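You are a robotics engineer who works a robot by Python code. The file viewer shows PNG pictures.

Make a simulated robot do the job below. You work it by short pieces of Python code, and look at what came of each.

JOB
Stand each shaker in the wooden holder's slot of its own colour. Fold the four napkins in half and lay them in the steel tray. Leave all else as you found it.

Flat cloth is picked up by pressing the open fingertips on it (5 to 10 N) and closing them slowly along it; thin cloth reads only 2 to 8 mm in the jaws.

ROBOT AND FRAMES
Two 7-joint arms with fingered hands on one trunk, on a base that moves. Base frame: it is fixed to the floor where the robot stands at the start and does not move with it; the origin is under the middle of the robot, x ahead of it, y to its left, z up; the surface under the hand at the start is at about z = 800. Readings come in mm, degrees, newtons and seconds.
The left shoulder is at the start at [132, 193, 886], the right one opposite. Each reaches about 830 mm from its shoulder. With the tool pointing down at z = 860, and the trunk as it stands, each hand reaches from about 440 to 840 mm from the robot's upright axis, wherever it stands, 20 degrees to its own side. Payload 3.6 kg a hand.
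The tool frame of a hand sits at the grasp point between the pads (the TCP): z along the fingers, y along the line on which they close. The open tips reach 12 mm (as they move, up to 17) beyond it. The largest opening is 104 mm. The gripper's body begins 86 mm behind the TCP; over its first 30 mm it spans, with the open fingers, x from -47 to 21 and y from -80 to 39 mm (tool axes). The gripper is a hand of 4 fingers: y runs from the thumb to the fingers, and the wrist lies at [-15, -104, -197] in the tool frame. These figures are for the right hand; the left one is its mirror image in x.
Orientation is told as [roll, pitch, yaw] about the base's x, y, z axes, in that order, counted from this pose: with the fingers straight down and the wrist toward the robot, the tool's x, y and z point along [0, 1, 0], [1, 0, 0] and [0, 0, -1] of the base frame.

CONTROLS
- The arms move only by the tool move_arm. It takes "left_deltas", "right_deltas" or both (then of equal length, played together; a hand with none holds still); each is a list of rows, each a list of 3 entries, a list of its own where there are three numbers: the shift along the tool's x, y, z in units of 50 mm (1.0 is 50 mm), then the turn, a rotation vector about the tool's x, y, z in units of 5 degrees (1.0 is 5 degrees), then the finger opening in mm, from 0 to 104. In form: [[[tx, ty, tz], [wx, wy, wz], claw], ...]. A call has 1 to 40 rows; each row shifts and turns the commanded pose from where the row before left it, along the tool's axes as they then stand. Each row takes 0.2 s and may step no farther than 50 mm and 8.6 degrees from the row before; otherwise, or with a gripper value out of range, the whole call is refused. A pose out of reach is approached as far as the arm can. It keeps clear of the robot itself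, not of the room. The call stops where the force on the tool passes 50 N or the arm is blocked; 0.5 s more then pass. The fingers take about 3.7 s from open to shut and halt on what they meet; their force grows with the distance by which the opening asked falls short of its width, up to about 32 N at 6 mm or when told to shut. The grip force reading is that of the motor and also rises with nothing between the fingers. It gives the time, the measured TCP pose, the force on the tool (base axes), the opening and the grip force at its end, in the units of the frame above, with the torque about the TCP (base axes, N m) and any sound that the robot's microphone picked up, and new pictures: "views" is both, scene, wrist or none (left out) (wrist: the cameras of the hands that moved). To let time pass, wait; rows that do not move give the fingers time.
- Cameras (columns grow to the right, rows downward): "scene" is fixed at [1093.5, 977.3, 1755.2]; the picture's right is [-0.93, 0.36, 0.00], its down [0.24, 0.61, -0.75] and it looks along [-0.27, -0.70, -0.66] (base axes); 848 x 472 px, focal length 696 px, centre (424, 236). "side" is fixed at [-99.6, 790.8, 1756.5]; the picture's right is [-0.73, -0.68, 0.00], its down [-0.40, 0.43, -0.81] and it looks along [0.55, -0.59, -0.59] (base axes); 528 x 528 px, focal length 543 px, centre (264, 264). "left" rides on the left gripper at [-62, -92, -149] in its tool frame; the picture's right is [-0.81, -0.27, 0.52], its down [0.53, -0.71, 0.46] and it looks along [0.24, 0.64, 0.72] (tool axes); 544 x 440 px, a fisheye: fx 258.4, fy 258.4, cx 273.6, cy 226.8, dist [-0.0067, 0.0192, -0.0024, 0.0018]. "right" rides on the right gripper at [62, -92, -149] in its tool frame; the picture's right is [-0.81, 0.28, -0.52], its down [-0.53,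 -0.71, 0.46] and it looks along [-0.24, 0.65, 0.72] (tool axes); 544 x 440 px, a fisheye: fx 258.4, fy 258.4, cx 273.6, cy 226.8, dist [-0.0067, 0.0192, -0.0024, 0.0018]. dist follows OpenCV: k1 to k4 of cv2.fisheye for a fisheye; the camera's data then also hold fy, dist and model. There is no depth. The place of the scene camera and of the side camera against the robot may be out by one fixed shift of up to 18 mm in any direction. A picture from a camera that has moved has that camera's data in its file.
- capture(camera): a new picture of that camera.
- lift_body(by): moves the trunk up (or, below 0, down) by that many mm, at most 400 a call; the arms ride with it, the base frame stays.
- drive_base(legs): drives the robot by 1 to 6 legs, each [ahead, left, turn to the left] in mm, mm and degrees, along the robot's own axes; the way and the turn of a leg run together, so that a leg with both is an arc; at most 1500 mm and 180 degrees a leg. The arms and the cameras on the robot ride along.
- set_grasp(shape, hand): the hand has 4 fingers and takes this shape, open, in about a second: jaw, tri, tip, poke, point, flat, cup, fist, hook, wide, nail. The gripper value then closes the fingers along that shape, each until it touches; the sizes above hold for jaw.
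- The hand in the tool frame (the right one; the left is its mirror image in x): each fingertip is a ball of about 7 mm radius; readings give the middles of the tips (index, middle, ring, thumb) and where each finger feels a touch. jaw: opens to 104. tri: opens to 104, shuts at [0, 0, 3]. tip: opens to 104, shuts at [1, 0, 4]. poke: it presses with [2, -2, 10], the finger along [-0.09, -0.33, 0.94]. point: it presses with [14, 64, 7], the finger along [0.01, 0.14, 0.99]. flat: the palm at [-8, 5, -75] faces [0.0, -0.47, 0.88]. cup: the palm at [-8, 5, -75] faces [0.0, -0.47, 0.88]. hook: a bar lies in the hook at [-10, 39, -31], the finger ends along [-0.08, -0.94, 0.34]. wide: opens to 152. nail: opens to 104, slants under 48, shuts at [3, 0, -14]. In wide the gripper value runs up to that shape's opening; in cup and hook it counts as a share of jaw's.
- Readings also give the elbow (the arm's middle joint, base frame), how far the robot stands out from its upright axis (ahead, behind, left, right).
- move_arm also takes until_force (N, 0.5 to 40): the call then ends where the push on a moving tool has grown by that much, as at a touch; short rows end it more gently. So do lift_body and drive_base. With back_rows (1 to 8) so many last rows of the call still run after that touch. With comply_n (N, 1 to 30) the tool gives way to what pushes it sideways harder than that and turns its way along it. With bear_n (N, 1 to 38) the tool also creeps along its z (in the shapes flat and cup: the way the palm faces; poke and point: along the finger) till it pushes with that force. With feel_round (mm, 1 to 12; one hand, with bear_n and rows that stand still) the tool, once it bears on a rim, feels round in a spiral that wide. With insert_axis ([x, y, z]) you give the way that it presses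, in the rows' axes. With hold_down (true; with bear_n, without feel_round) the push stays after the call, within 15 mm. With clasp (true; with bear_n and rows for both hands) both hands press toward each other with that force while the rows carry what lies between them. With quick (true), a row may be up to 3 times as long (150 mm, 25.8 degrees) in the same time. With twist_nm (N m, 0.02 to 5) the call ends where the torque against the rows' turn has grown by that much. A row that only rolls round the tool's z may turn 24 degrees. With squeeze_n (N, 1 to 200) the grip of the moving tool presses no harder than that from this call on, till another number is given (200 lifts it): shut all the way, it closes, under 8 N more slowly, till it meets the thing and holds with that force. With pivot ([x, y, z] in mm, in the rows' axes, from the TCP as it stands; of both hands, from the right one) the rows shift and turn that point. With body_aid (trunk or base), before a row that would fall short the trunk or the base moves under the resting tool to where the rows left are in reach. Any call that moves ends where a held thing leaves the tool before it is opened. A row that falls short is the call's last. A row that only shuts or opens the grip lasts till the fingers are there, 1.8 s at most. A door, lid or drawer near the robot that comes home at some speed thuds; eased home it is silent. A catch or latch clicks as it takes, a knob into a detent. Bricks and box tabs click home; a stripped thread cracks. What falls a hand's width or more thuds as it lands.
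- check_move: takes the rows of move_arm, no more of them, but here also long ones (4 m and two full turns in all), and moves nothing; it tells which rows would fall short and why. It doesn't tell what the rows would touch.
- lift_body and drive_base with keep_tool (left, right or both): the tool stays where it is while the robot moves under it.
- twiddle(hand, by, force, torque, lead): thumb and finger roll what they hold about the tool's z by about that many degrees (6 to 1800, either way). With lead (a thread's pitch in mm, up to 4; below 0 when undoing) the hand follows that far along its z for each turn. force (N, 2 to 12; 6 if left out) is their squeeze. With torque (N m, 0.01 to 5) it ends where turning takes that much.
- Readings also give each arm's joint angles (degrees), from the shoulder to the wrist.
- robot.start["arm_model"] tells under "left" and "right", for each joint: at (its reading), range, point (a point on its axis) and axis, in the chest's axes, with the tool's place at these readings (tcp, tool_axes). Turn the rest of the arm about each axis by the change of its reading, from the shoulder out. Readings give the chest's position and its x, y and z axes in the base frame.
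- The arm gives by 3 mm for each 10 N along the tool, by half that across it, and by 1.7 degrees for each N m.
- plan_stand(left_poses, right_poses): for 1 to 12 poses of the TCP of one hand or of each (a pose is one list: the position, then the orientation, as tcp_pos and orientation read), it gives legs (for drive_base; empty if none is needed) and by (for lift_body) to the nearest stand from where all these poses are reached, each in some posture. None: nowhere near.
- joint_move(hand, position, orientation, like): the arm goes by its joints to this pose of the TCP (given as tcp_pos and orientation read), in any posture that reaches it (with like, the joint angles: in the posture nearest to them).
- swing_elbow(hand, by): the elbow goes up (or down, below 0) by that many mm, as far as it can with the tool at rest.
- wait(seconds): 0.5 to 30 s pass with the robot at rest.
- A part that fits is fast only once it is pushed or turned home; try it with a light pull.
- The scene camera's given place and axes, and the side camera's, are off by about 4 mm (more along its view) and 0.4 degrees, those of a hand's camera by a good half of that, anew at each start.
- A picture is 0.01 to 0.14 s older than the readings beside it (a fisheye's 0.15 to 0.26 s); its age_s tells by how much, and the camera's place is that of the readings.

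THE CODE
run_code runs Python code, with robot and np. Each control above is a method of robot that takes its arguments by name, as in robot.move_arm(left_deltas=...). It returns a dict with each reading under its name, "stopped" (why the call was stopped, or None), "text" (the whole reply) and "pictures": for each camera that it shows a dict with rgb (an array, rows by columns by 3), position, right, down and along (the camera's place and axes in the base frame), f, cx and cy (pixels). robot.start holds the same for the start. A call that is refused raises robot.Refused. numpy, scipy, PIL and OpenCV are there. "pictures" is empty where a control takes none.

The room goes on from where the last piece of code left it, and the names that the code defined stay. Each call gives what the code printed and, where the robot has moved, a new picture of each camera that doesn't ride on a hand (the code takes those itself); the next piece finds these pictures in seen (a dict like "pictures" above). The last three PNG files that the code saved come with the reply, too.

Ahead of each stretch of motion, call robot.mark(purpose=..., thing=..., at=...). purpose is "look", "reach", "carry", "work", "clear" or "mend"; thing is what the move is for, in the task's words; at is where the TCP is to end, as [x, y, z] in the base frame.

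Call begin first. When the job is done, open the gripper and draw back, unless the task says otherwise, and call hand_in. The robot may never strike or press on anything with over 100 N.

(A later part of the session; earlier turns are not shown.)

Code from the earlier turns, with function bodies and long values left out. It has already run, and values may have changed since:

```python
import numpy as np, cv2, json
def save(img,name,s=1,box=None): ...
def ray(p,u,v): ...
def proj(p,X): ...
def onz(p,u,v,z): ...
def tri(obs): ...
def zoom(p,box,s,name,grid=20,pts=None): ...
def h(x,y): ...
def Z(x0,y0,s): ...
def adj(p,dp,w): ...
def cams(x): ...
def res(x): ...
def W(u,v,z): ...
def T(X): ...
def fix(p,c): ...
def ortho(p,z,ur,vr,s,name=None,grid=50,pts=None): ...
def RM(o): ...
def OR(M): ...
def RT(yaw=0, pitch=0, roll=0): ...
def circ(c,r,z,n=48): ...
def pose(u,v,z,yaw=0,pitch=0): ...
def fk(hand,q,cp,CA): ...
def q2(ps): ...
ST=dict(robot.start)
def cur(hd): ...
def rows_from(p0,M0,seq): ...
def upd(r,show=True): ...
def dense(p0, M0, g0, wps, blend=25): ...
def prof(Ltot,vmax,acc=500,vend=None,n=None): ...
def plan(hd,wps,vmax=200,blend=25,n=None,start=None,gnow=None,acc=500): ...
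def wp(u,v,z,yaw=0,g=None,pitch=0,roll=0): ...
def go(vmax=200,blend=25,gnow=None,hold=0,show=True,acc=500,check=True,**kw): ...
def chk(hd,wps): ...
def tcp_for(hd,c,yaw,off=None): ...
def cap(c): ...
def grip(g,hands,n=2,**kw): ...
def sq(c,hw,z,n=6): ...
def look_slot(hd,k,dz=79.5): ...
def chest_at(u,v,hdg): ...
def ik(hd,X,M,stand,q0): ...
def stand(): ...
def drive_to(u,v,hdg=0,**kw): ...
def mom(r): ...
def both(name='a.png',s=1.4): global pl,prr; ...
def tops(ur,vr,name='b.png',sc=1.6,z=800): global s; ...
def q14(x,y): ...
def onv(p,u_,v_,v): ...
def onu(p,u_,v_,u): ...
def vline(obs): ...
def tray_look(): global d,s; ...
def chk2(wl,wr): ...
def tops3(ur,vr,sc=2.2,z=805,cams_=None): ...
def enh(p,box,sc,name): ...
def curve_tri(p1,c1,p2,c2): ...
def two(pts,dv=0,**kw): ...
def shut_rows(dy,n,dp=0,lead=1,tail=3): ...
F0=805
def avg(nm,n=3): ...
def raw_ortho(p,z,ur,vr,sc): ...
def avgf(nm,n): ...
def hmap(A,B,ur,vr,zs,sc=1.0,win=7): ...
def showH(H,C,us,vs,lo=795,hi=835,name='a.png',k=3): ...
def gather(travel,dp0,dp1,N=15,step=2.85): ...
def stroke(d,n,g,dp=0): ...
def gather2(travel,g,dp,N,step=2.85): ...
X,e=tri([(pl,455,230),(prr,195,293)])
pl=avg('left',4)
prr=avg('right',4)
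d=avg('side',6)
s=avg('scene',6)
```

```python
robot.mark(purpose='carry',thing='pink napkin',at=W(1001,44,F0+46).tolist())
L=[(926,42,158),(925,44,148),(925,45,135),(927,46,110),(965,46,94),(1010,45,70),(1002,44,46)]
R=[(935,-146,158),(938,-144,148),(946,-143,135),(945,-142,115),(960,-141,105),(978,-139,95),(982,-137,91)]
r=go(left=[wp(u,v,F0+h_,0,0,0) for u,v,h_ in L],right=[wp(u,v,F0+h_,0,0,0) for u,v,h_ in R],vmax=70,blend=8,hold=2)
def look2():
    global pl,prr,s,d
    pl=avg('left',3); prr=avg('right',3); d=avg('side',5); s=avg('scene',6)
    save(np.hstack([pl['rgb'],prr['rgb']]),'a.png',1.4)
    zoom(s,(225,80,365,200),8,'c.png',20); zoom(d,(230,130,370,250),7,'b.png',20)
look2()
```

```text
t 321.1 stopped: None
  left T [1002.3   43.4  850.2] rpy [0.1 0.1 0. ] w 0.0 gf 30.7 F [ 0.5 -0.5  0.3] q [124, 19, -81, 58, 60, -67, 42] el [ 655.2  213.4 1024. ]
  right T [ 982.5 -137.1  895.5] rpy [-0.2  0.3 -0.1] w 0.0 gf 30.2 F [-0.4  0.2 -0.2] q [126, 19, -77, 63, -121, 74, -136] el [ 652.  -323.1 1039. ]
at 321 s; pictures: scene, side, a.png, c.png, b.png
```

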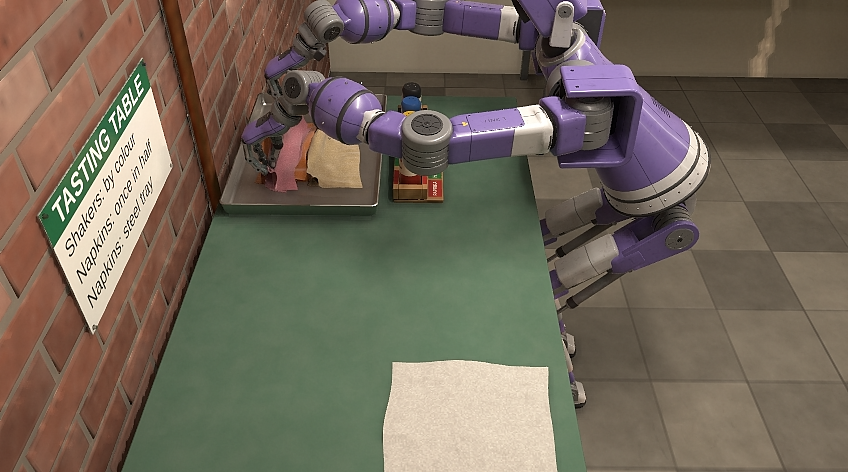

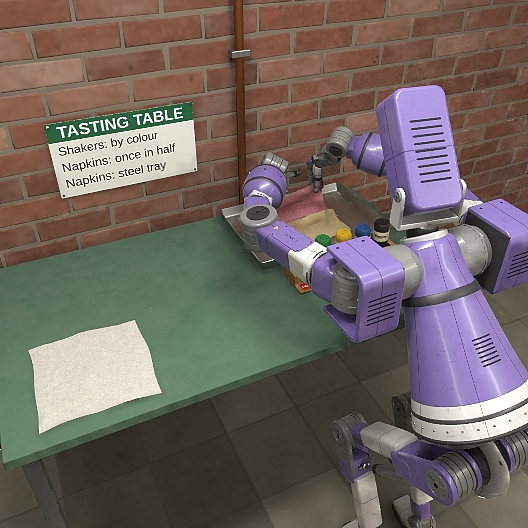

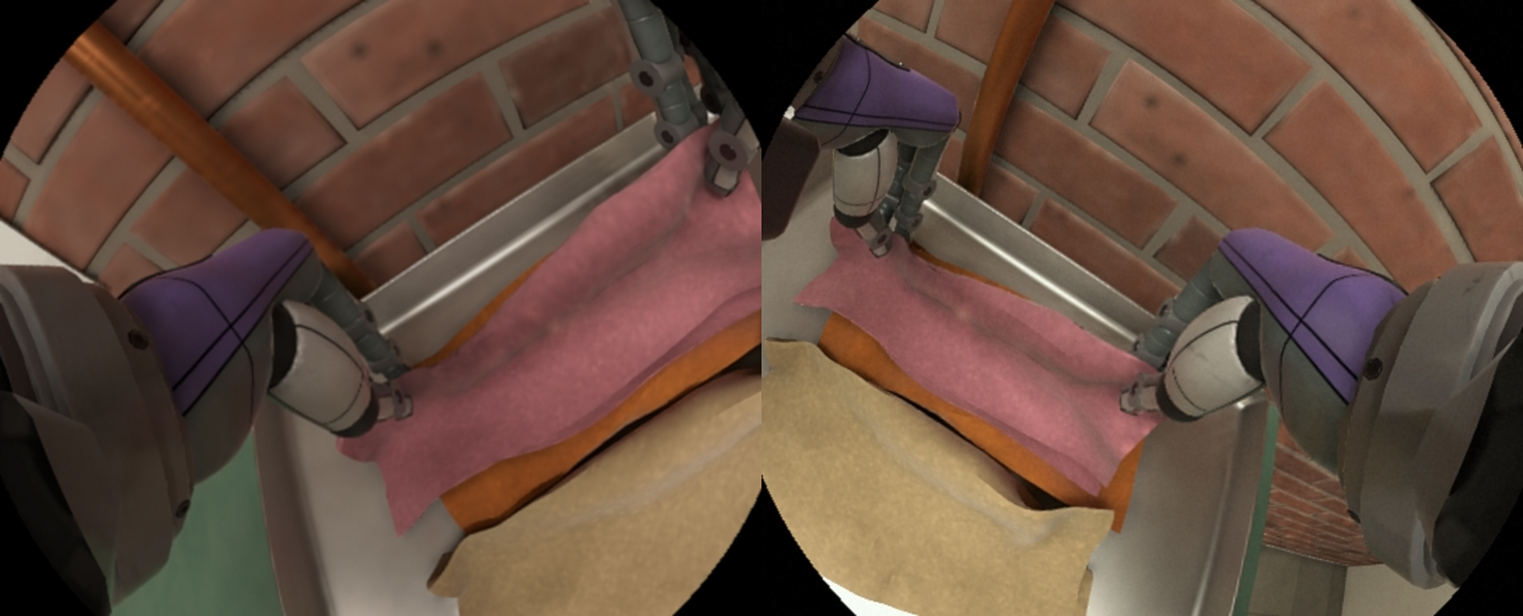

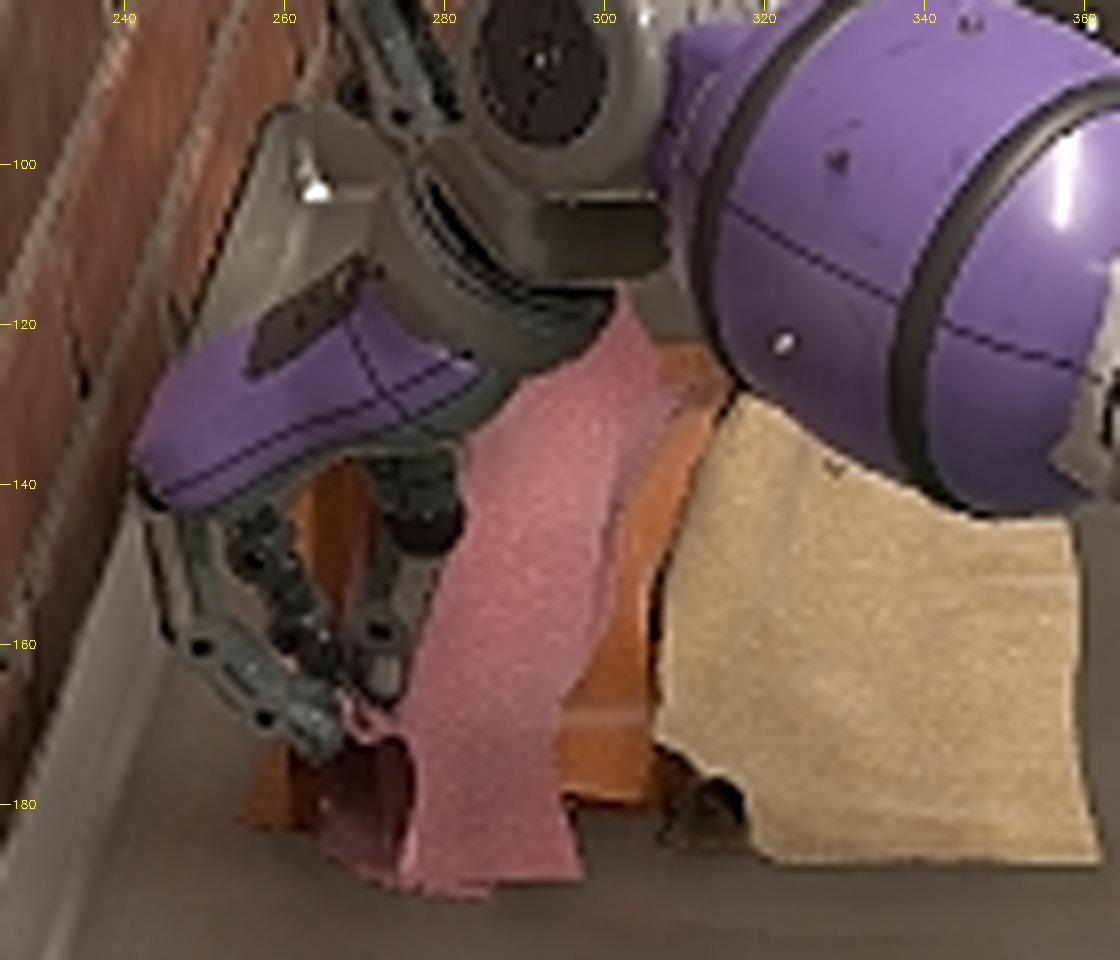

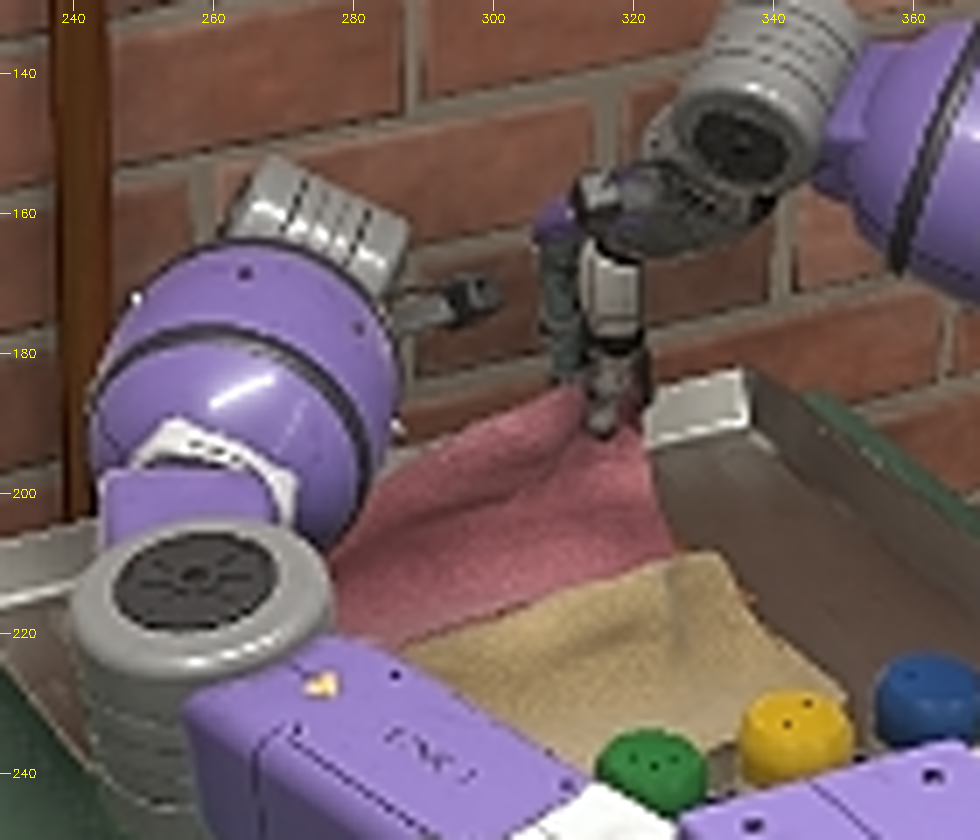

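```python
s=avg('scene',24)
img=np.clip((s['rgb']/255.)**0.7*255,0,255).astype(np.uint8)
zoom(img,(250,150,305,198),20,'c.png',5)
prr=avg('right',8); zoom(prr,(10,120,150,250),8,'b.png',10)
pl=avg('left',8); zoom(pl,(220,240,360,390),7,'a.png',10)
print('tcp',proj(s,ST['left_tcp_pos']))
for nm,(x,y) in dict(topedge=(297,189),botedge=(286,191.3),Jbase=(275,188.5),belly=(265,185)).items(): print(nm,T(onz(s,x,y,807)))
for nm,(x,y) in dict(a=(276,172),b=(270,172),c=(268,167),d=(266,175)).items(): print(nm,[np.round(onv(s,x,y,v)).tolist() for v in (70,80)])
```

```text
tcp [270.  161.8]
topedge [941.8  84.1 807. ]
botedge [964.7  92.8 807. ]
Jbase [990.3  83.3 807. ]
belly [1014.4   71.1  807. ]
a [[986.0, 70.0, 842.0], [983.0, 80.0, 849.0]]
b [[999.0, 70.0, 842.0], [996.0, 80.0, 849.0]]
c [[1001.0, 70.0, 855.0], [999.0, 80.0, 863.0]]
d [[1009.0, 70.0, 834.0], [1006.0, 80.0, 841.0]]
at 321 s; pictures: c.png, b.png, a.png
```

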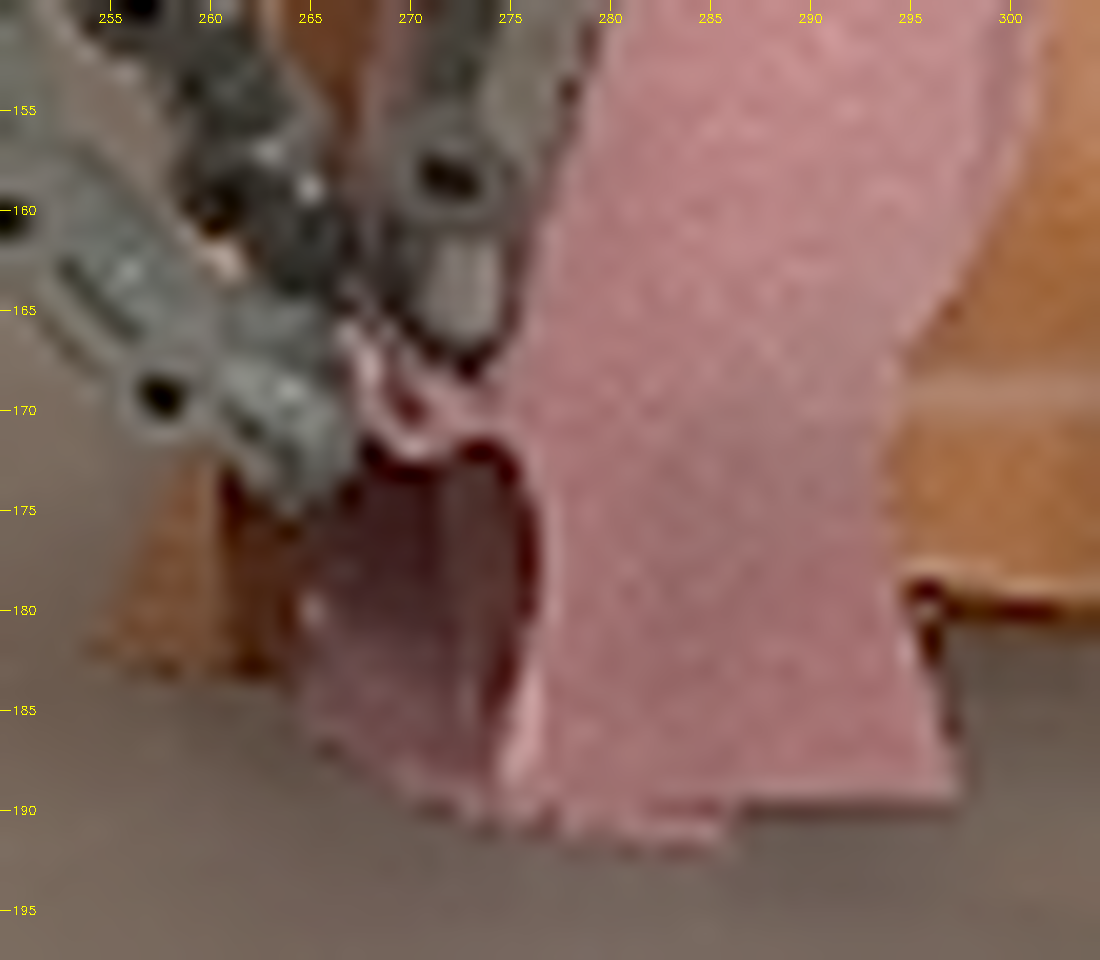

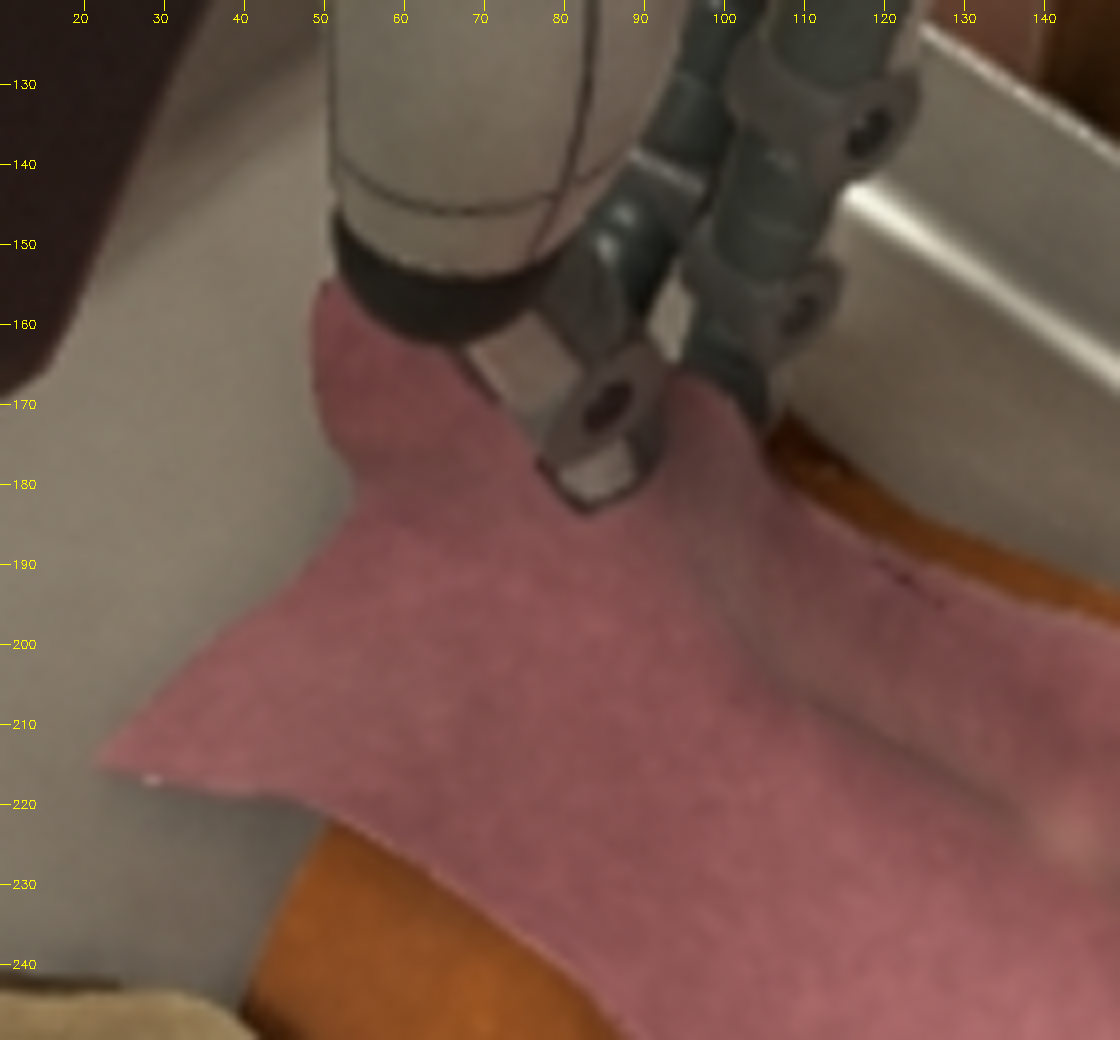

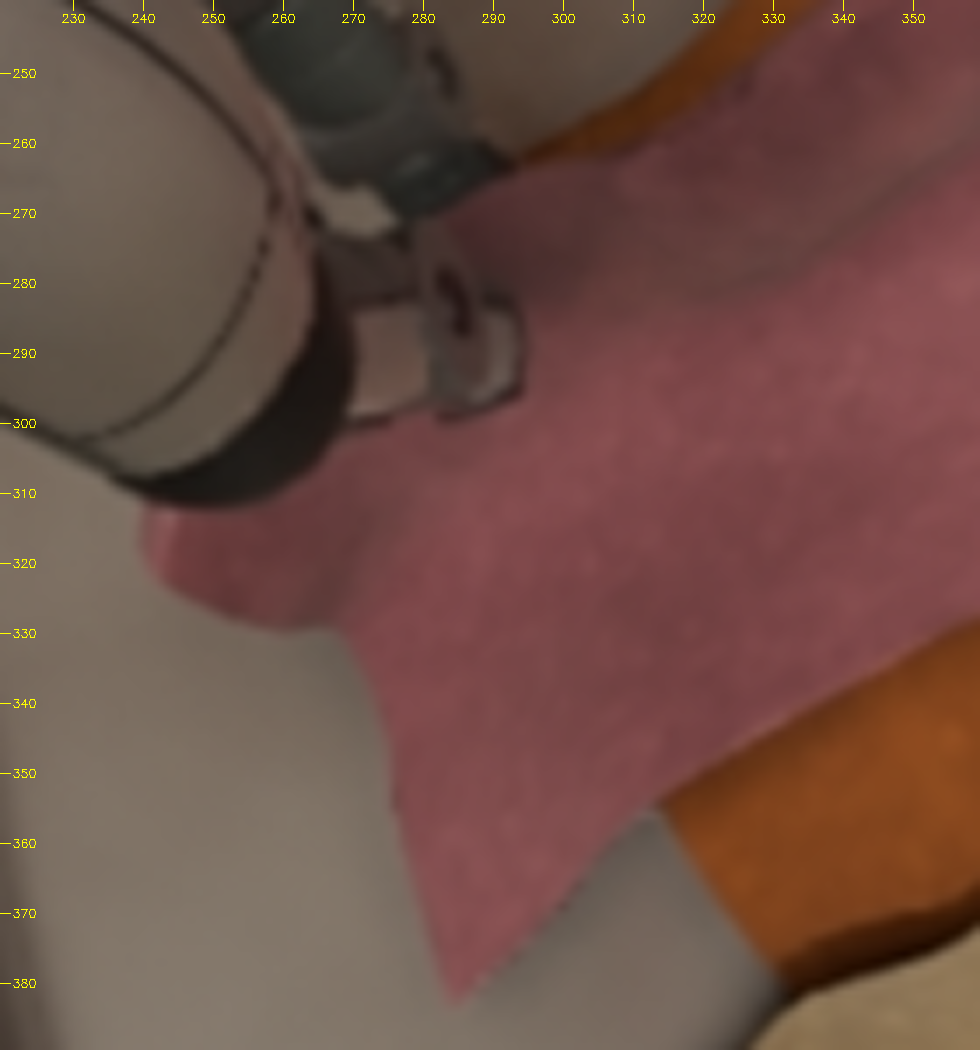

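```python
tops3((880,1100),(-210,130),3.2,815,[pl,prr])
```

```text
at 321 s; pictures: a.png
```

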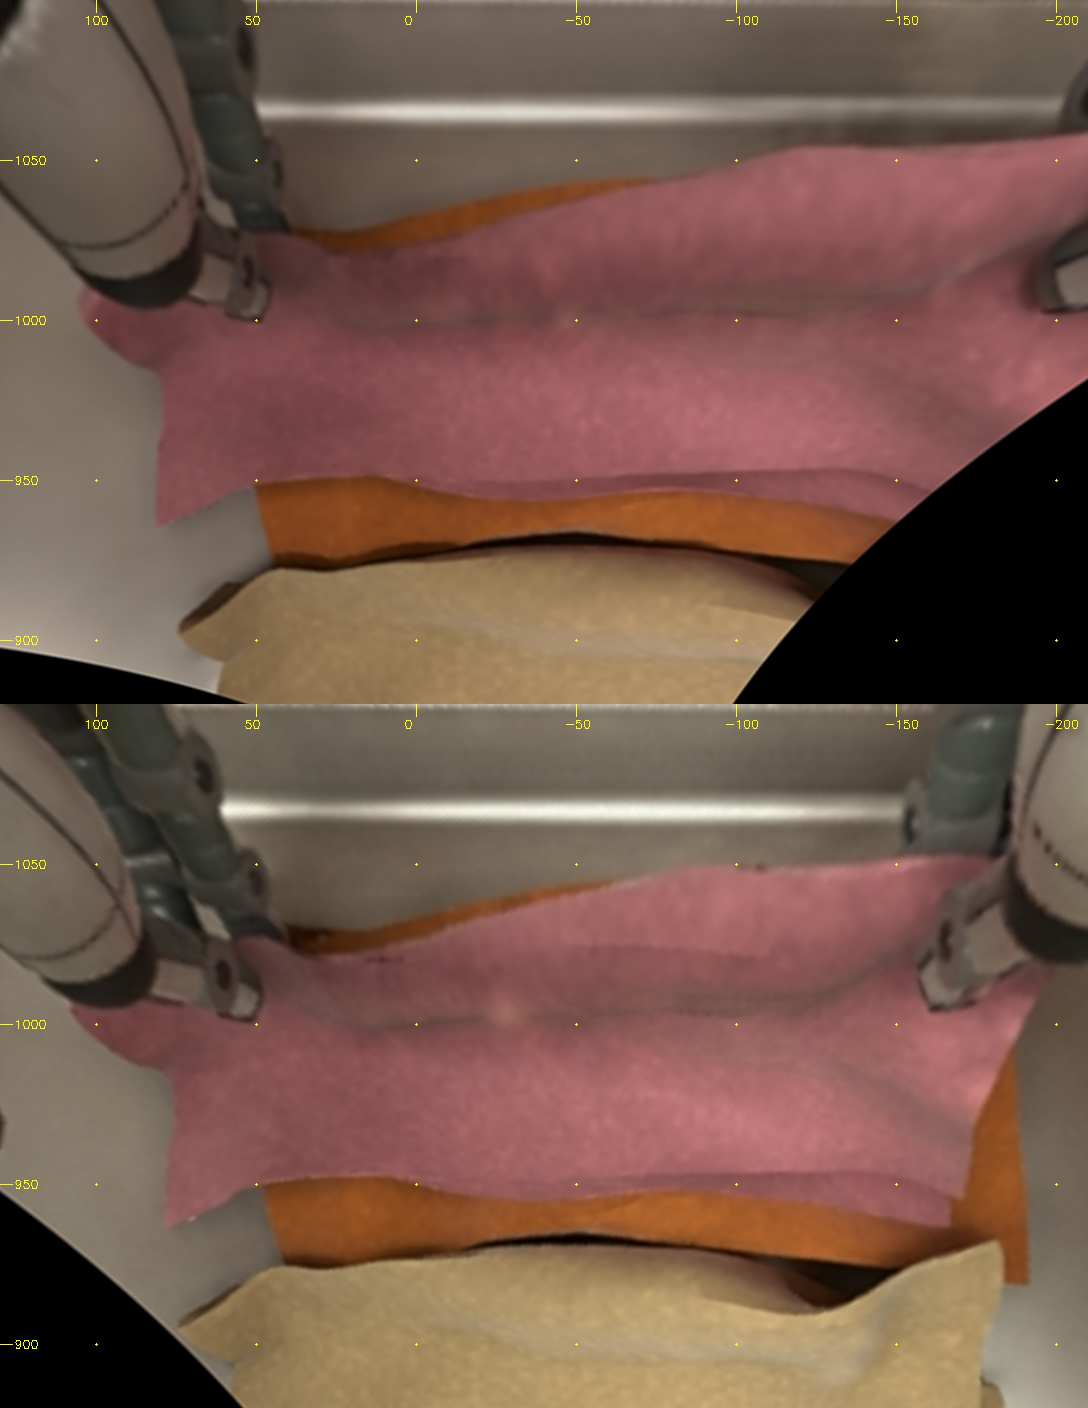

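```python
robot.mark(purpose='work',thing='pink napkin',at=W(1002,44,F0+46).tolist())
r=grip(30,['left'],3)
def look3(box=(245,140,315,200),k=15):
    global pl,prr,s,d
    pl=avg('left',3); prr=avg('right',3); d=avg('side',5); s=avg('scene',12)
    save(np.hstack([pl['rgb'],prr['rgb']]),'a.png',1.4)
    zoom(np.clip((s['rgb']/255.)**0.75*255,0,255).astype(np.uint8),box,k,'c.png',10); zoom(d,(260,150,360,250),7,'b.png',20)
look3()
```

```text
t 322.5 stopped: None
  left T [1002.3   43.4  850.5] rpy [0.1 0.1 0. ] w 31.7 gf 0.1 F [ 0.5 -0.4  0.2] q [124, 19, -81, 58, 60, -67, 42] el [ 655.2  213.4 1024. ]
  right T [ 982.4 -137.2  895.8] rpy [-0.2  0.2 -0.2] w 0.0 gf 29.7 F [-0.5  0.2 -0.3] q [126, 19, -77, 63, -121, 74, -136] el [ 652.  -323.1 1039. ]
at 323 s; pictures: scene, side, a.png, c.png, b.png
```

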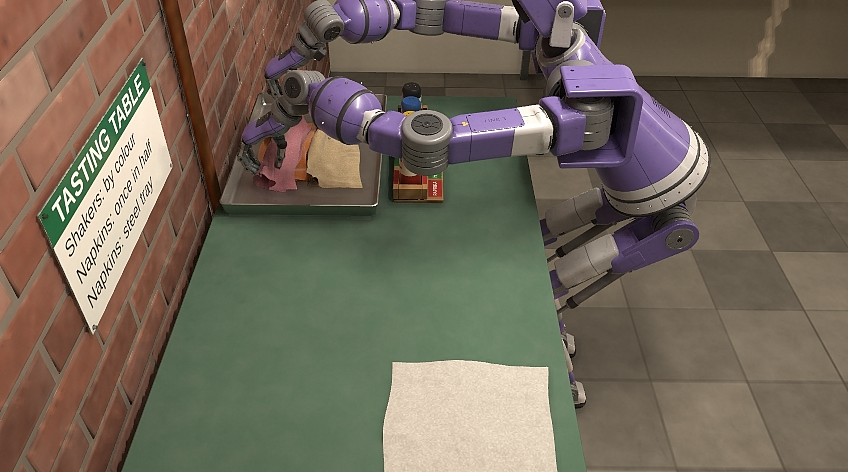

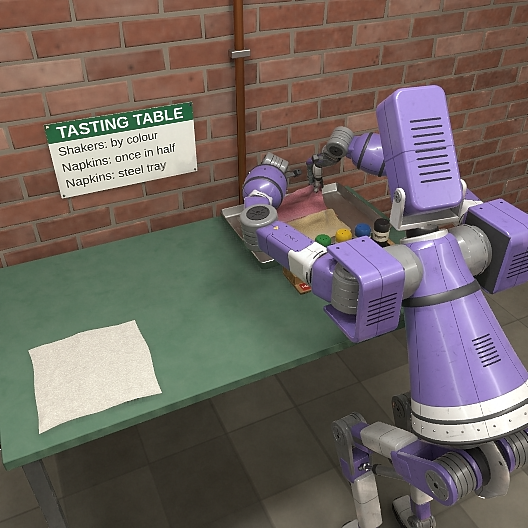

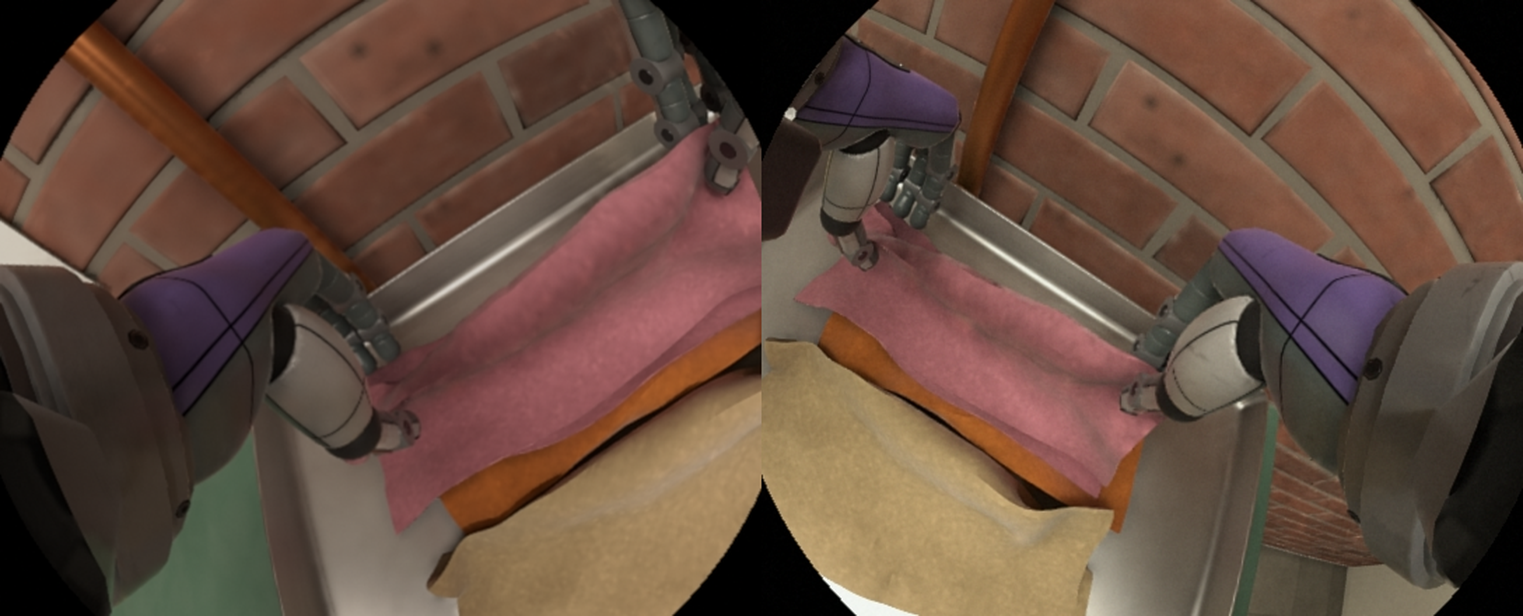

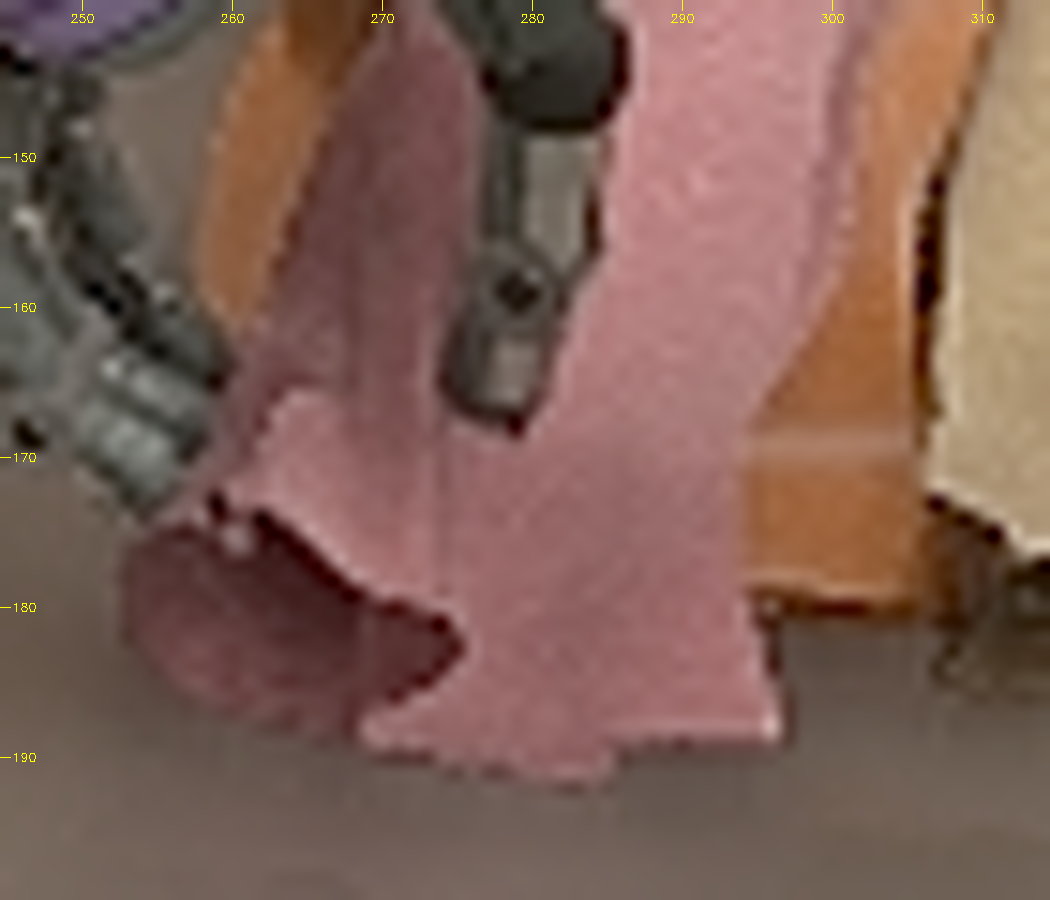

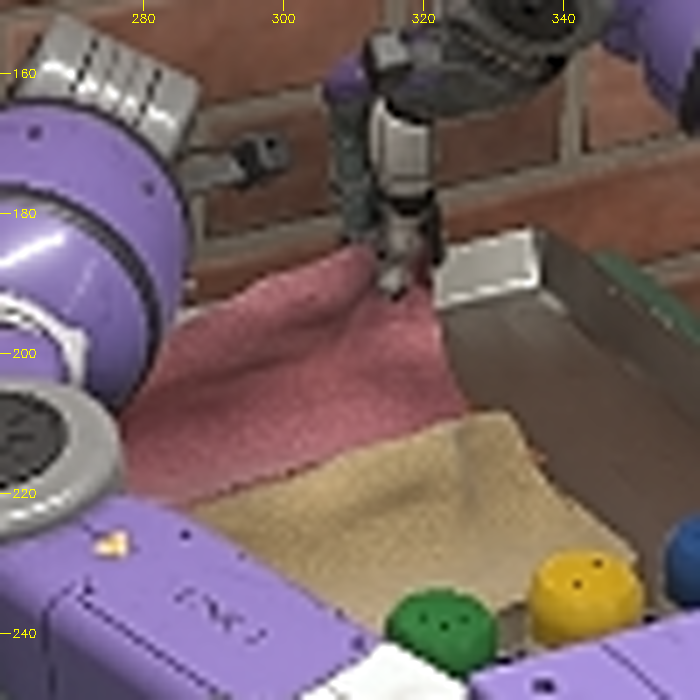

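```python
robot.mark(purpose='work',thing='pink napkin',at=W(1043,-140,F0+36).tolist())
r=go(left=[wp(1016,44,F0+44,0,28,-5),wp(1034,44,F0+41,0,26,-10),wp(1050,44,F0+39,0,24,-15)],
     right=[wp(1011,-138,F0+76,0,0,0),wp(1031,-139,F0+56,0,0,0),wp(1042,-140,F0+37,0,0,0)],vmax=60,blend=8,hold=1)
look3((235,130,315,200),13)
```

```text
t 324.6 stopped: None
  left T [1049.8   44.2  844.2] rpy [ -0.1 -15.    0. ] w 24.3 gf 0.1 F [ 0.6 -0.3  0.7] q [121, 20, -84, 58, 46, -52, 52] el [ 654.1  216.2 1008. ]
  right T [1041.8 -139.7  841.4] rpy [ 0.4 -0.1  0.4] w 0.0 gf 30.2 F [-0.3 -0.  -0.2] q [123, 5, -76, 30, -118, 60, -153] el [ 662.4 -245.  1025. ]
at 325 s; pictures: scene, side, a.png, c.png, b.png
```

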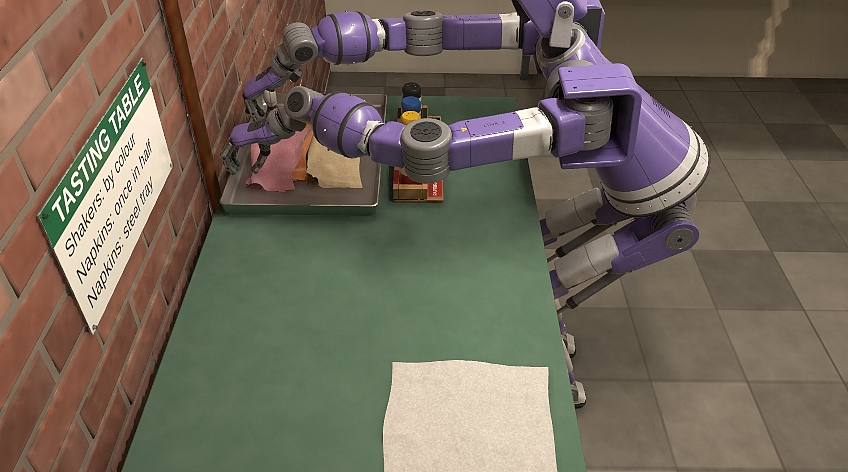

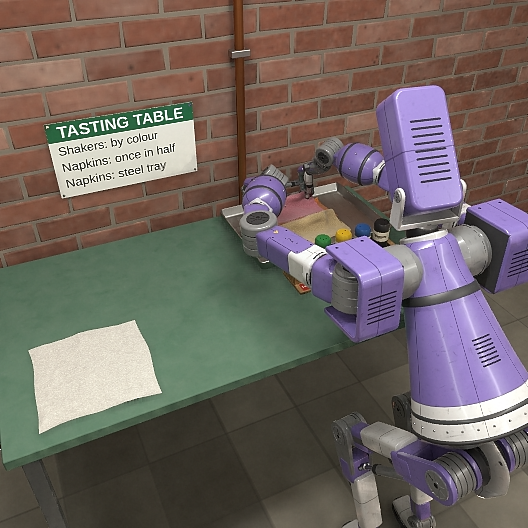

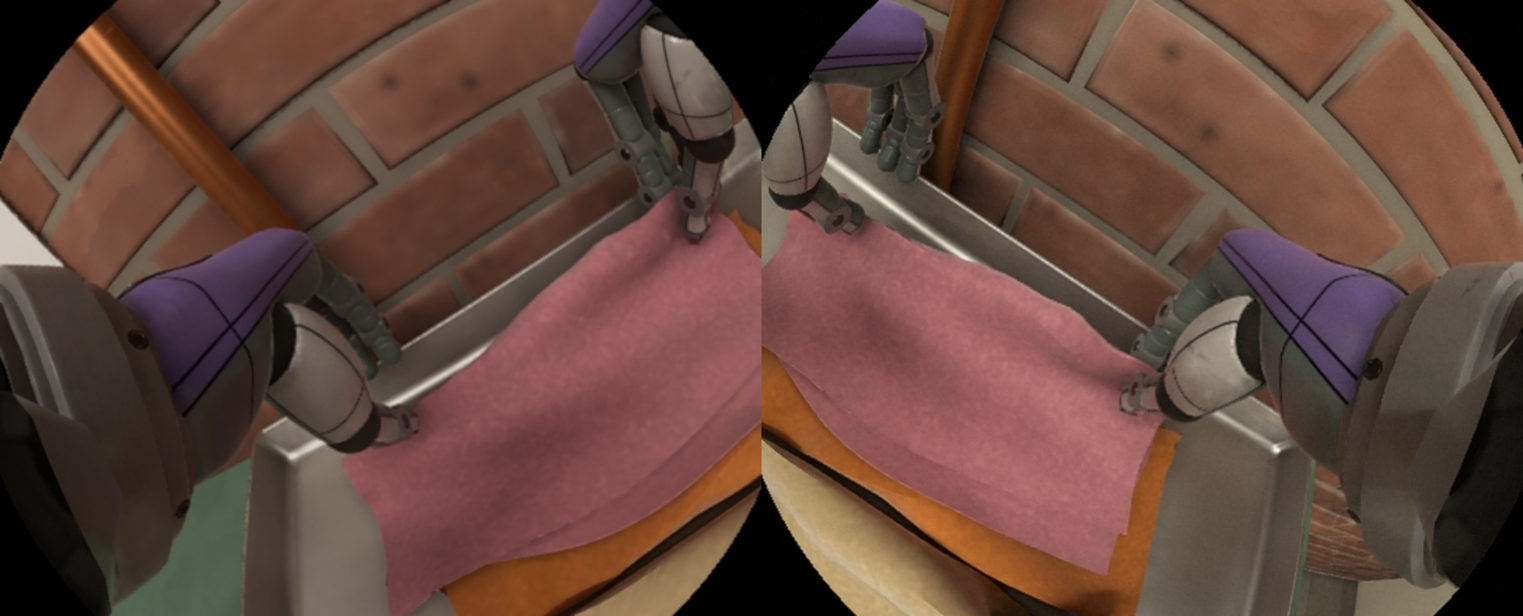

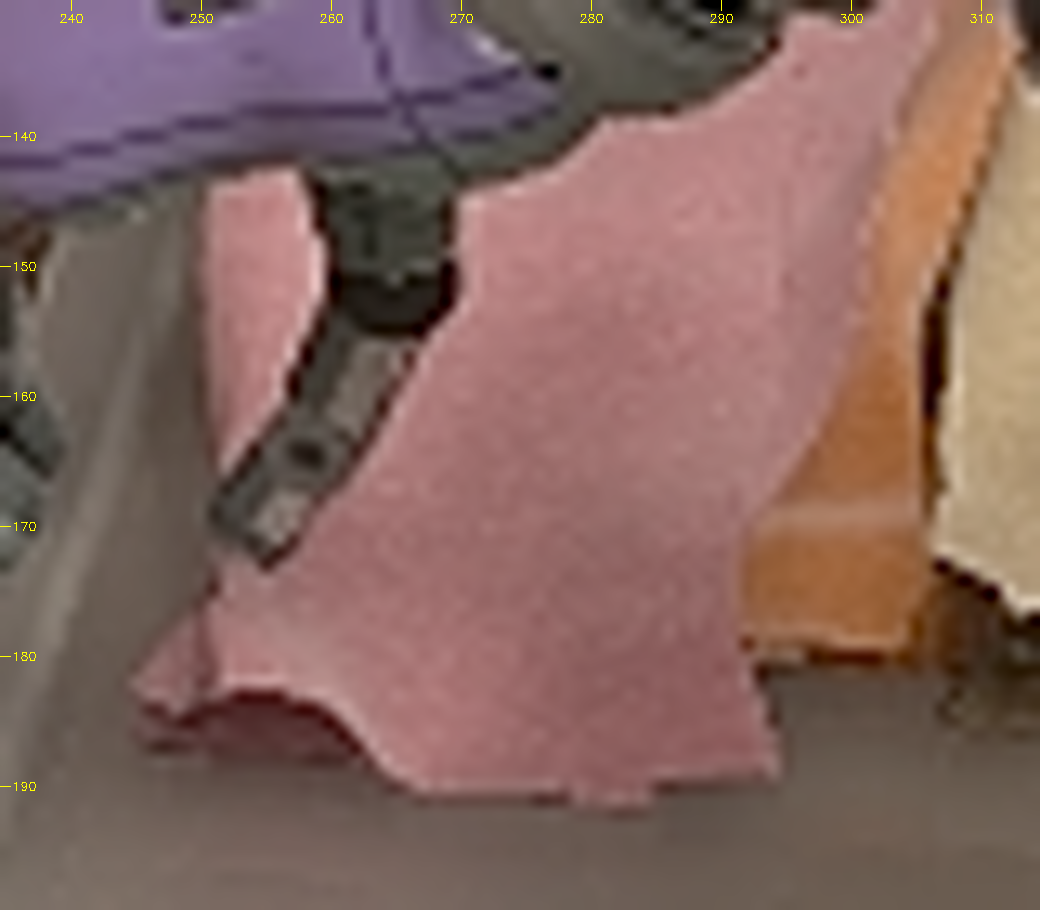

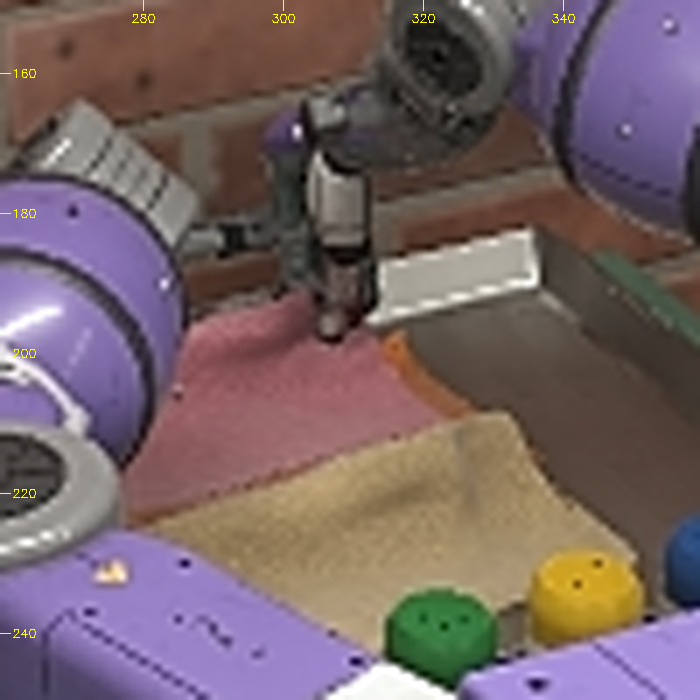

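```python
for nm,(x,y) in dict(topedge=(294.5,189),botedge=(284.5,191.3),foldbot=(245.5,187),foldtop=(245,182)).items(): print(nm,T(onz(s,x,y,807)))
tops3((900,1110),(-210,130),3.2,815,[pl,prr])
```

```text
topedge [947.3  84.2 807. ]
botedge [967.9  92.9 807. ]
foldbot [1056.    79.2  807. ]
foldtop [1060.6   61.   807. ]
at 325 s; pictures: a.png
```

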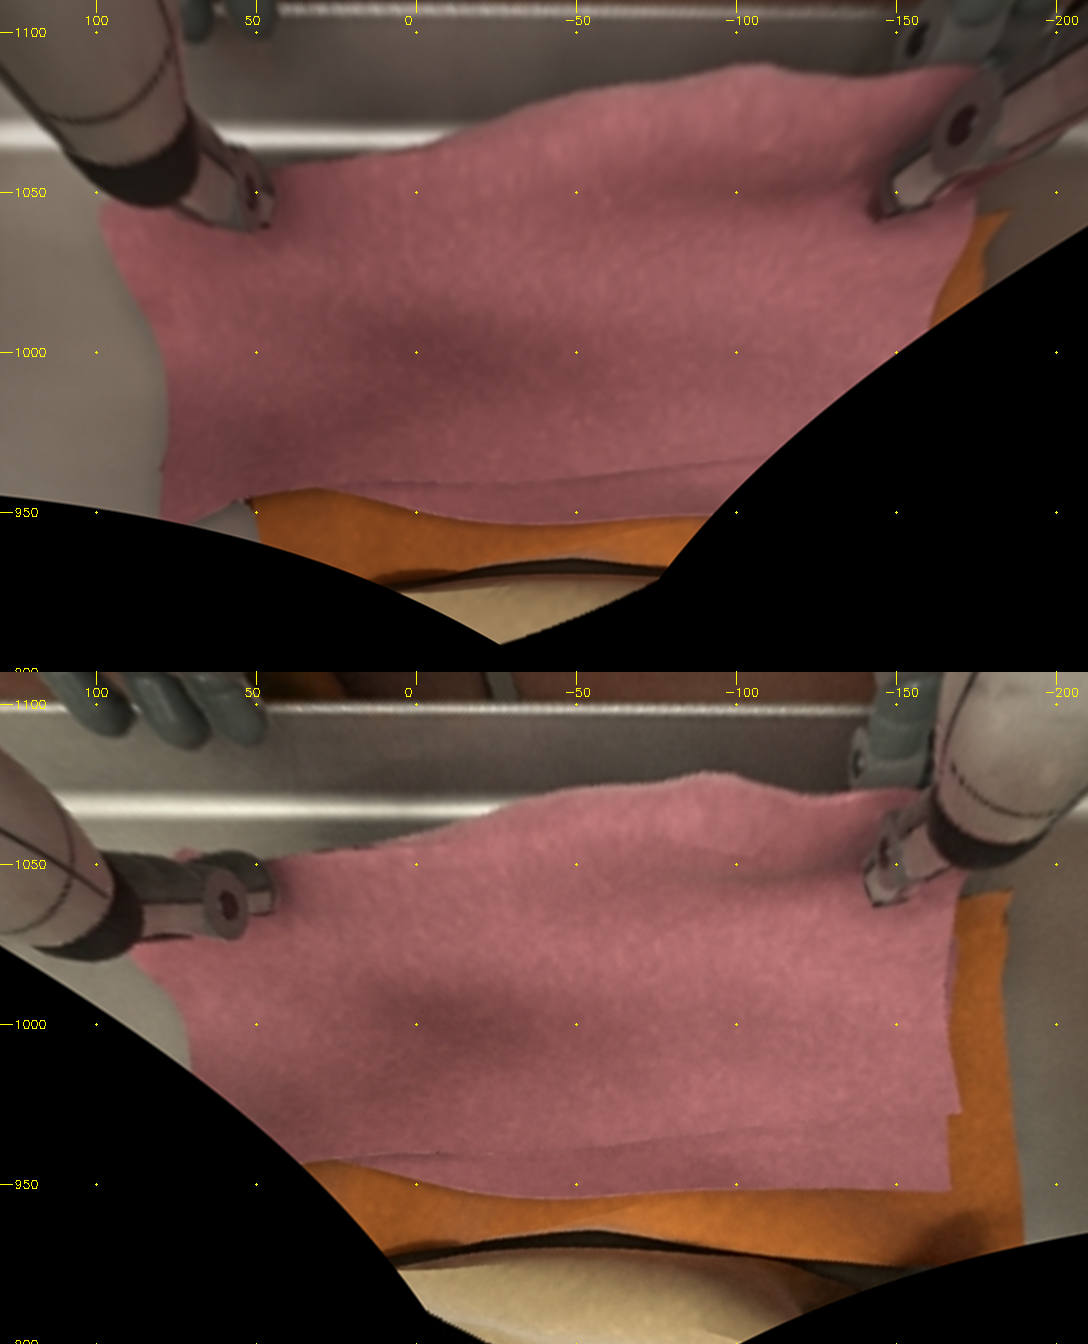

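```python
robot.mark(purpose='clear',thing='pink napkin',at=W(985,-52,F0+135).tolist())
r=go(left=[wp(1051,44,F0+43,0,24,-15),wp(1052,44,F0+52,0,26,-15)],
     right=[wp(1043,-140,F0+35,0,16,-3),wp(1048,-140,F0+35,0,22,-8)],vmax=25,blend=4,show=False)
r=go(left=[wp(1050,44,F0+70,0,30,-14),wp(1030,43,F0+105,0,36,-10),wp(985,42,F0+135,0,44,-3)],
     right=[wp(1062,-140,F0+40,0,22,-14),wp(1058,-141,F0+75,0,28,-13),wp(985,-146,F0+135,0,44,-3)],vmax=110,blend=10,hold=0)
look3((235,105,325,200),11)
```

```text
t 329.2 stopped: None
  left T [985.4  41.4 939.4] rpy [ 0.1 -3.1  0.1] w 42.2 gf 0.1 F [ 0.5 -0.5  0.1] q [132, 22, -80, 66, 62, -74, 45] el [ 649.2  231.4 1066. ]
  right T [ 984.3 -145.9  940.8] rpy [-0.1 -2.7 -0.1] w 41.6 gf 0.1 F [-0.1  0.3  0. ] q [131, 21, -77, 65, -120, 75, -136] el [ 648.9 -331.8 1062. ]
at 329 s; pictures: scene, side, a.png, c.png, b.png
```

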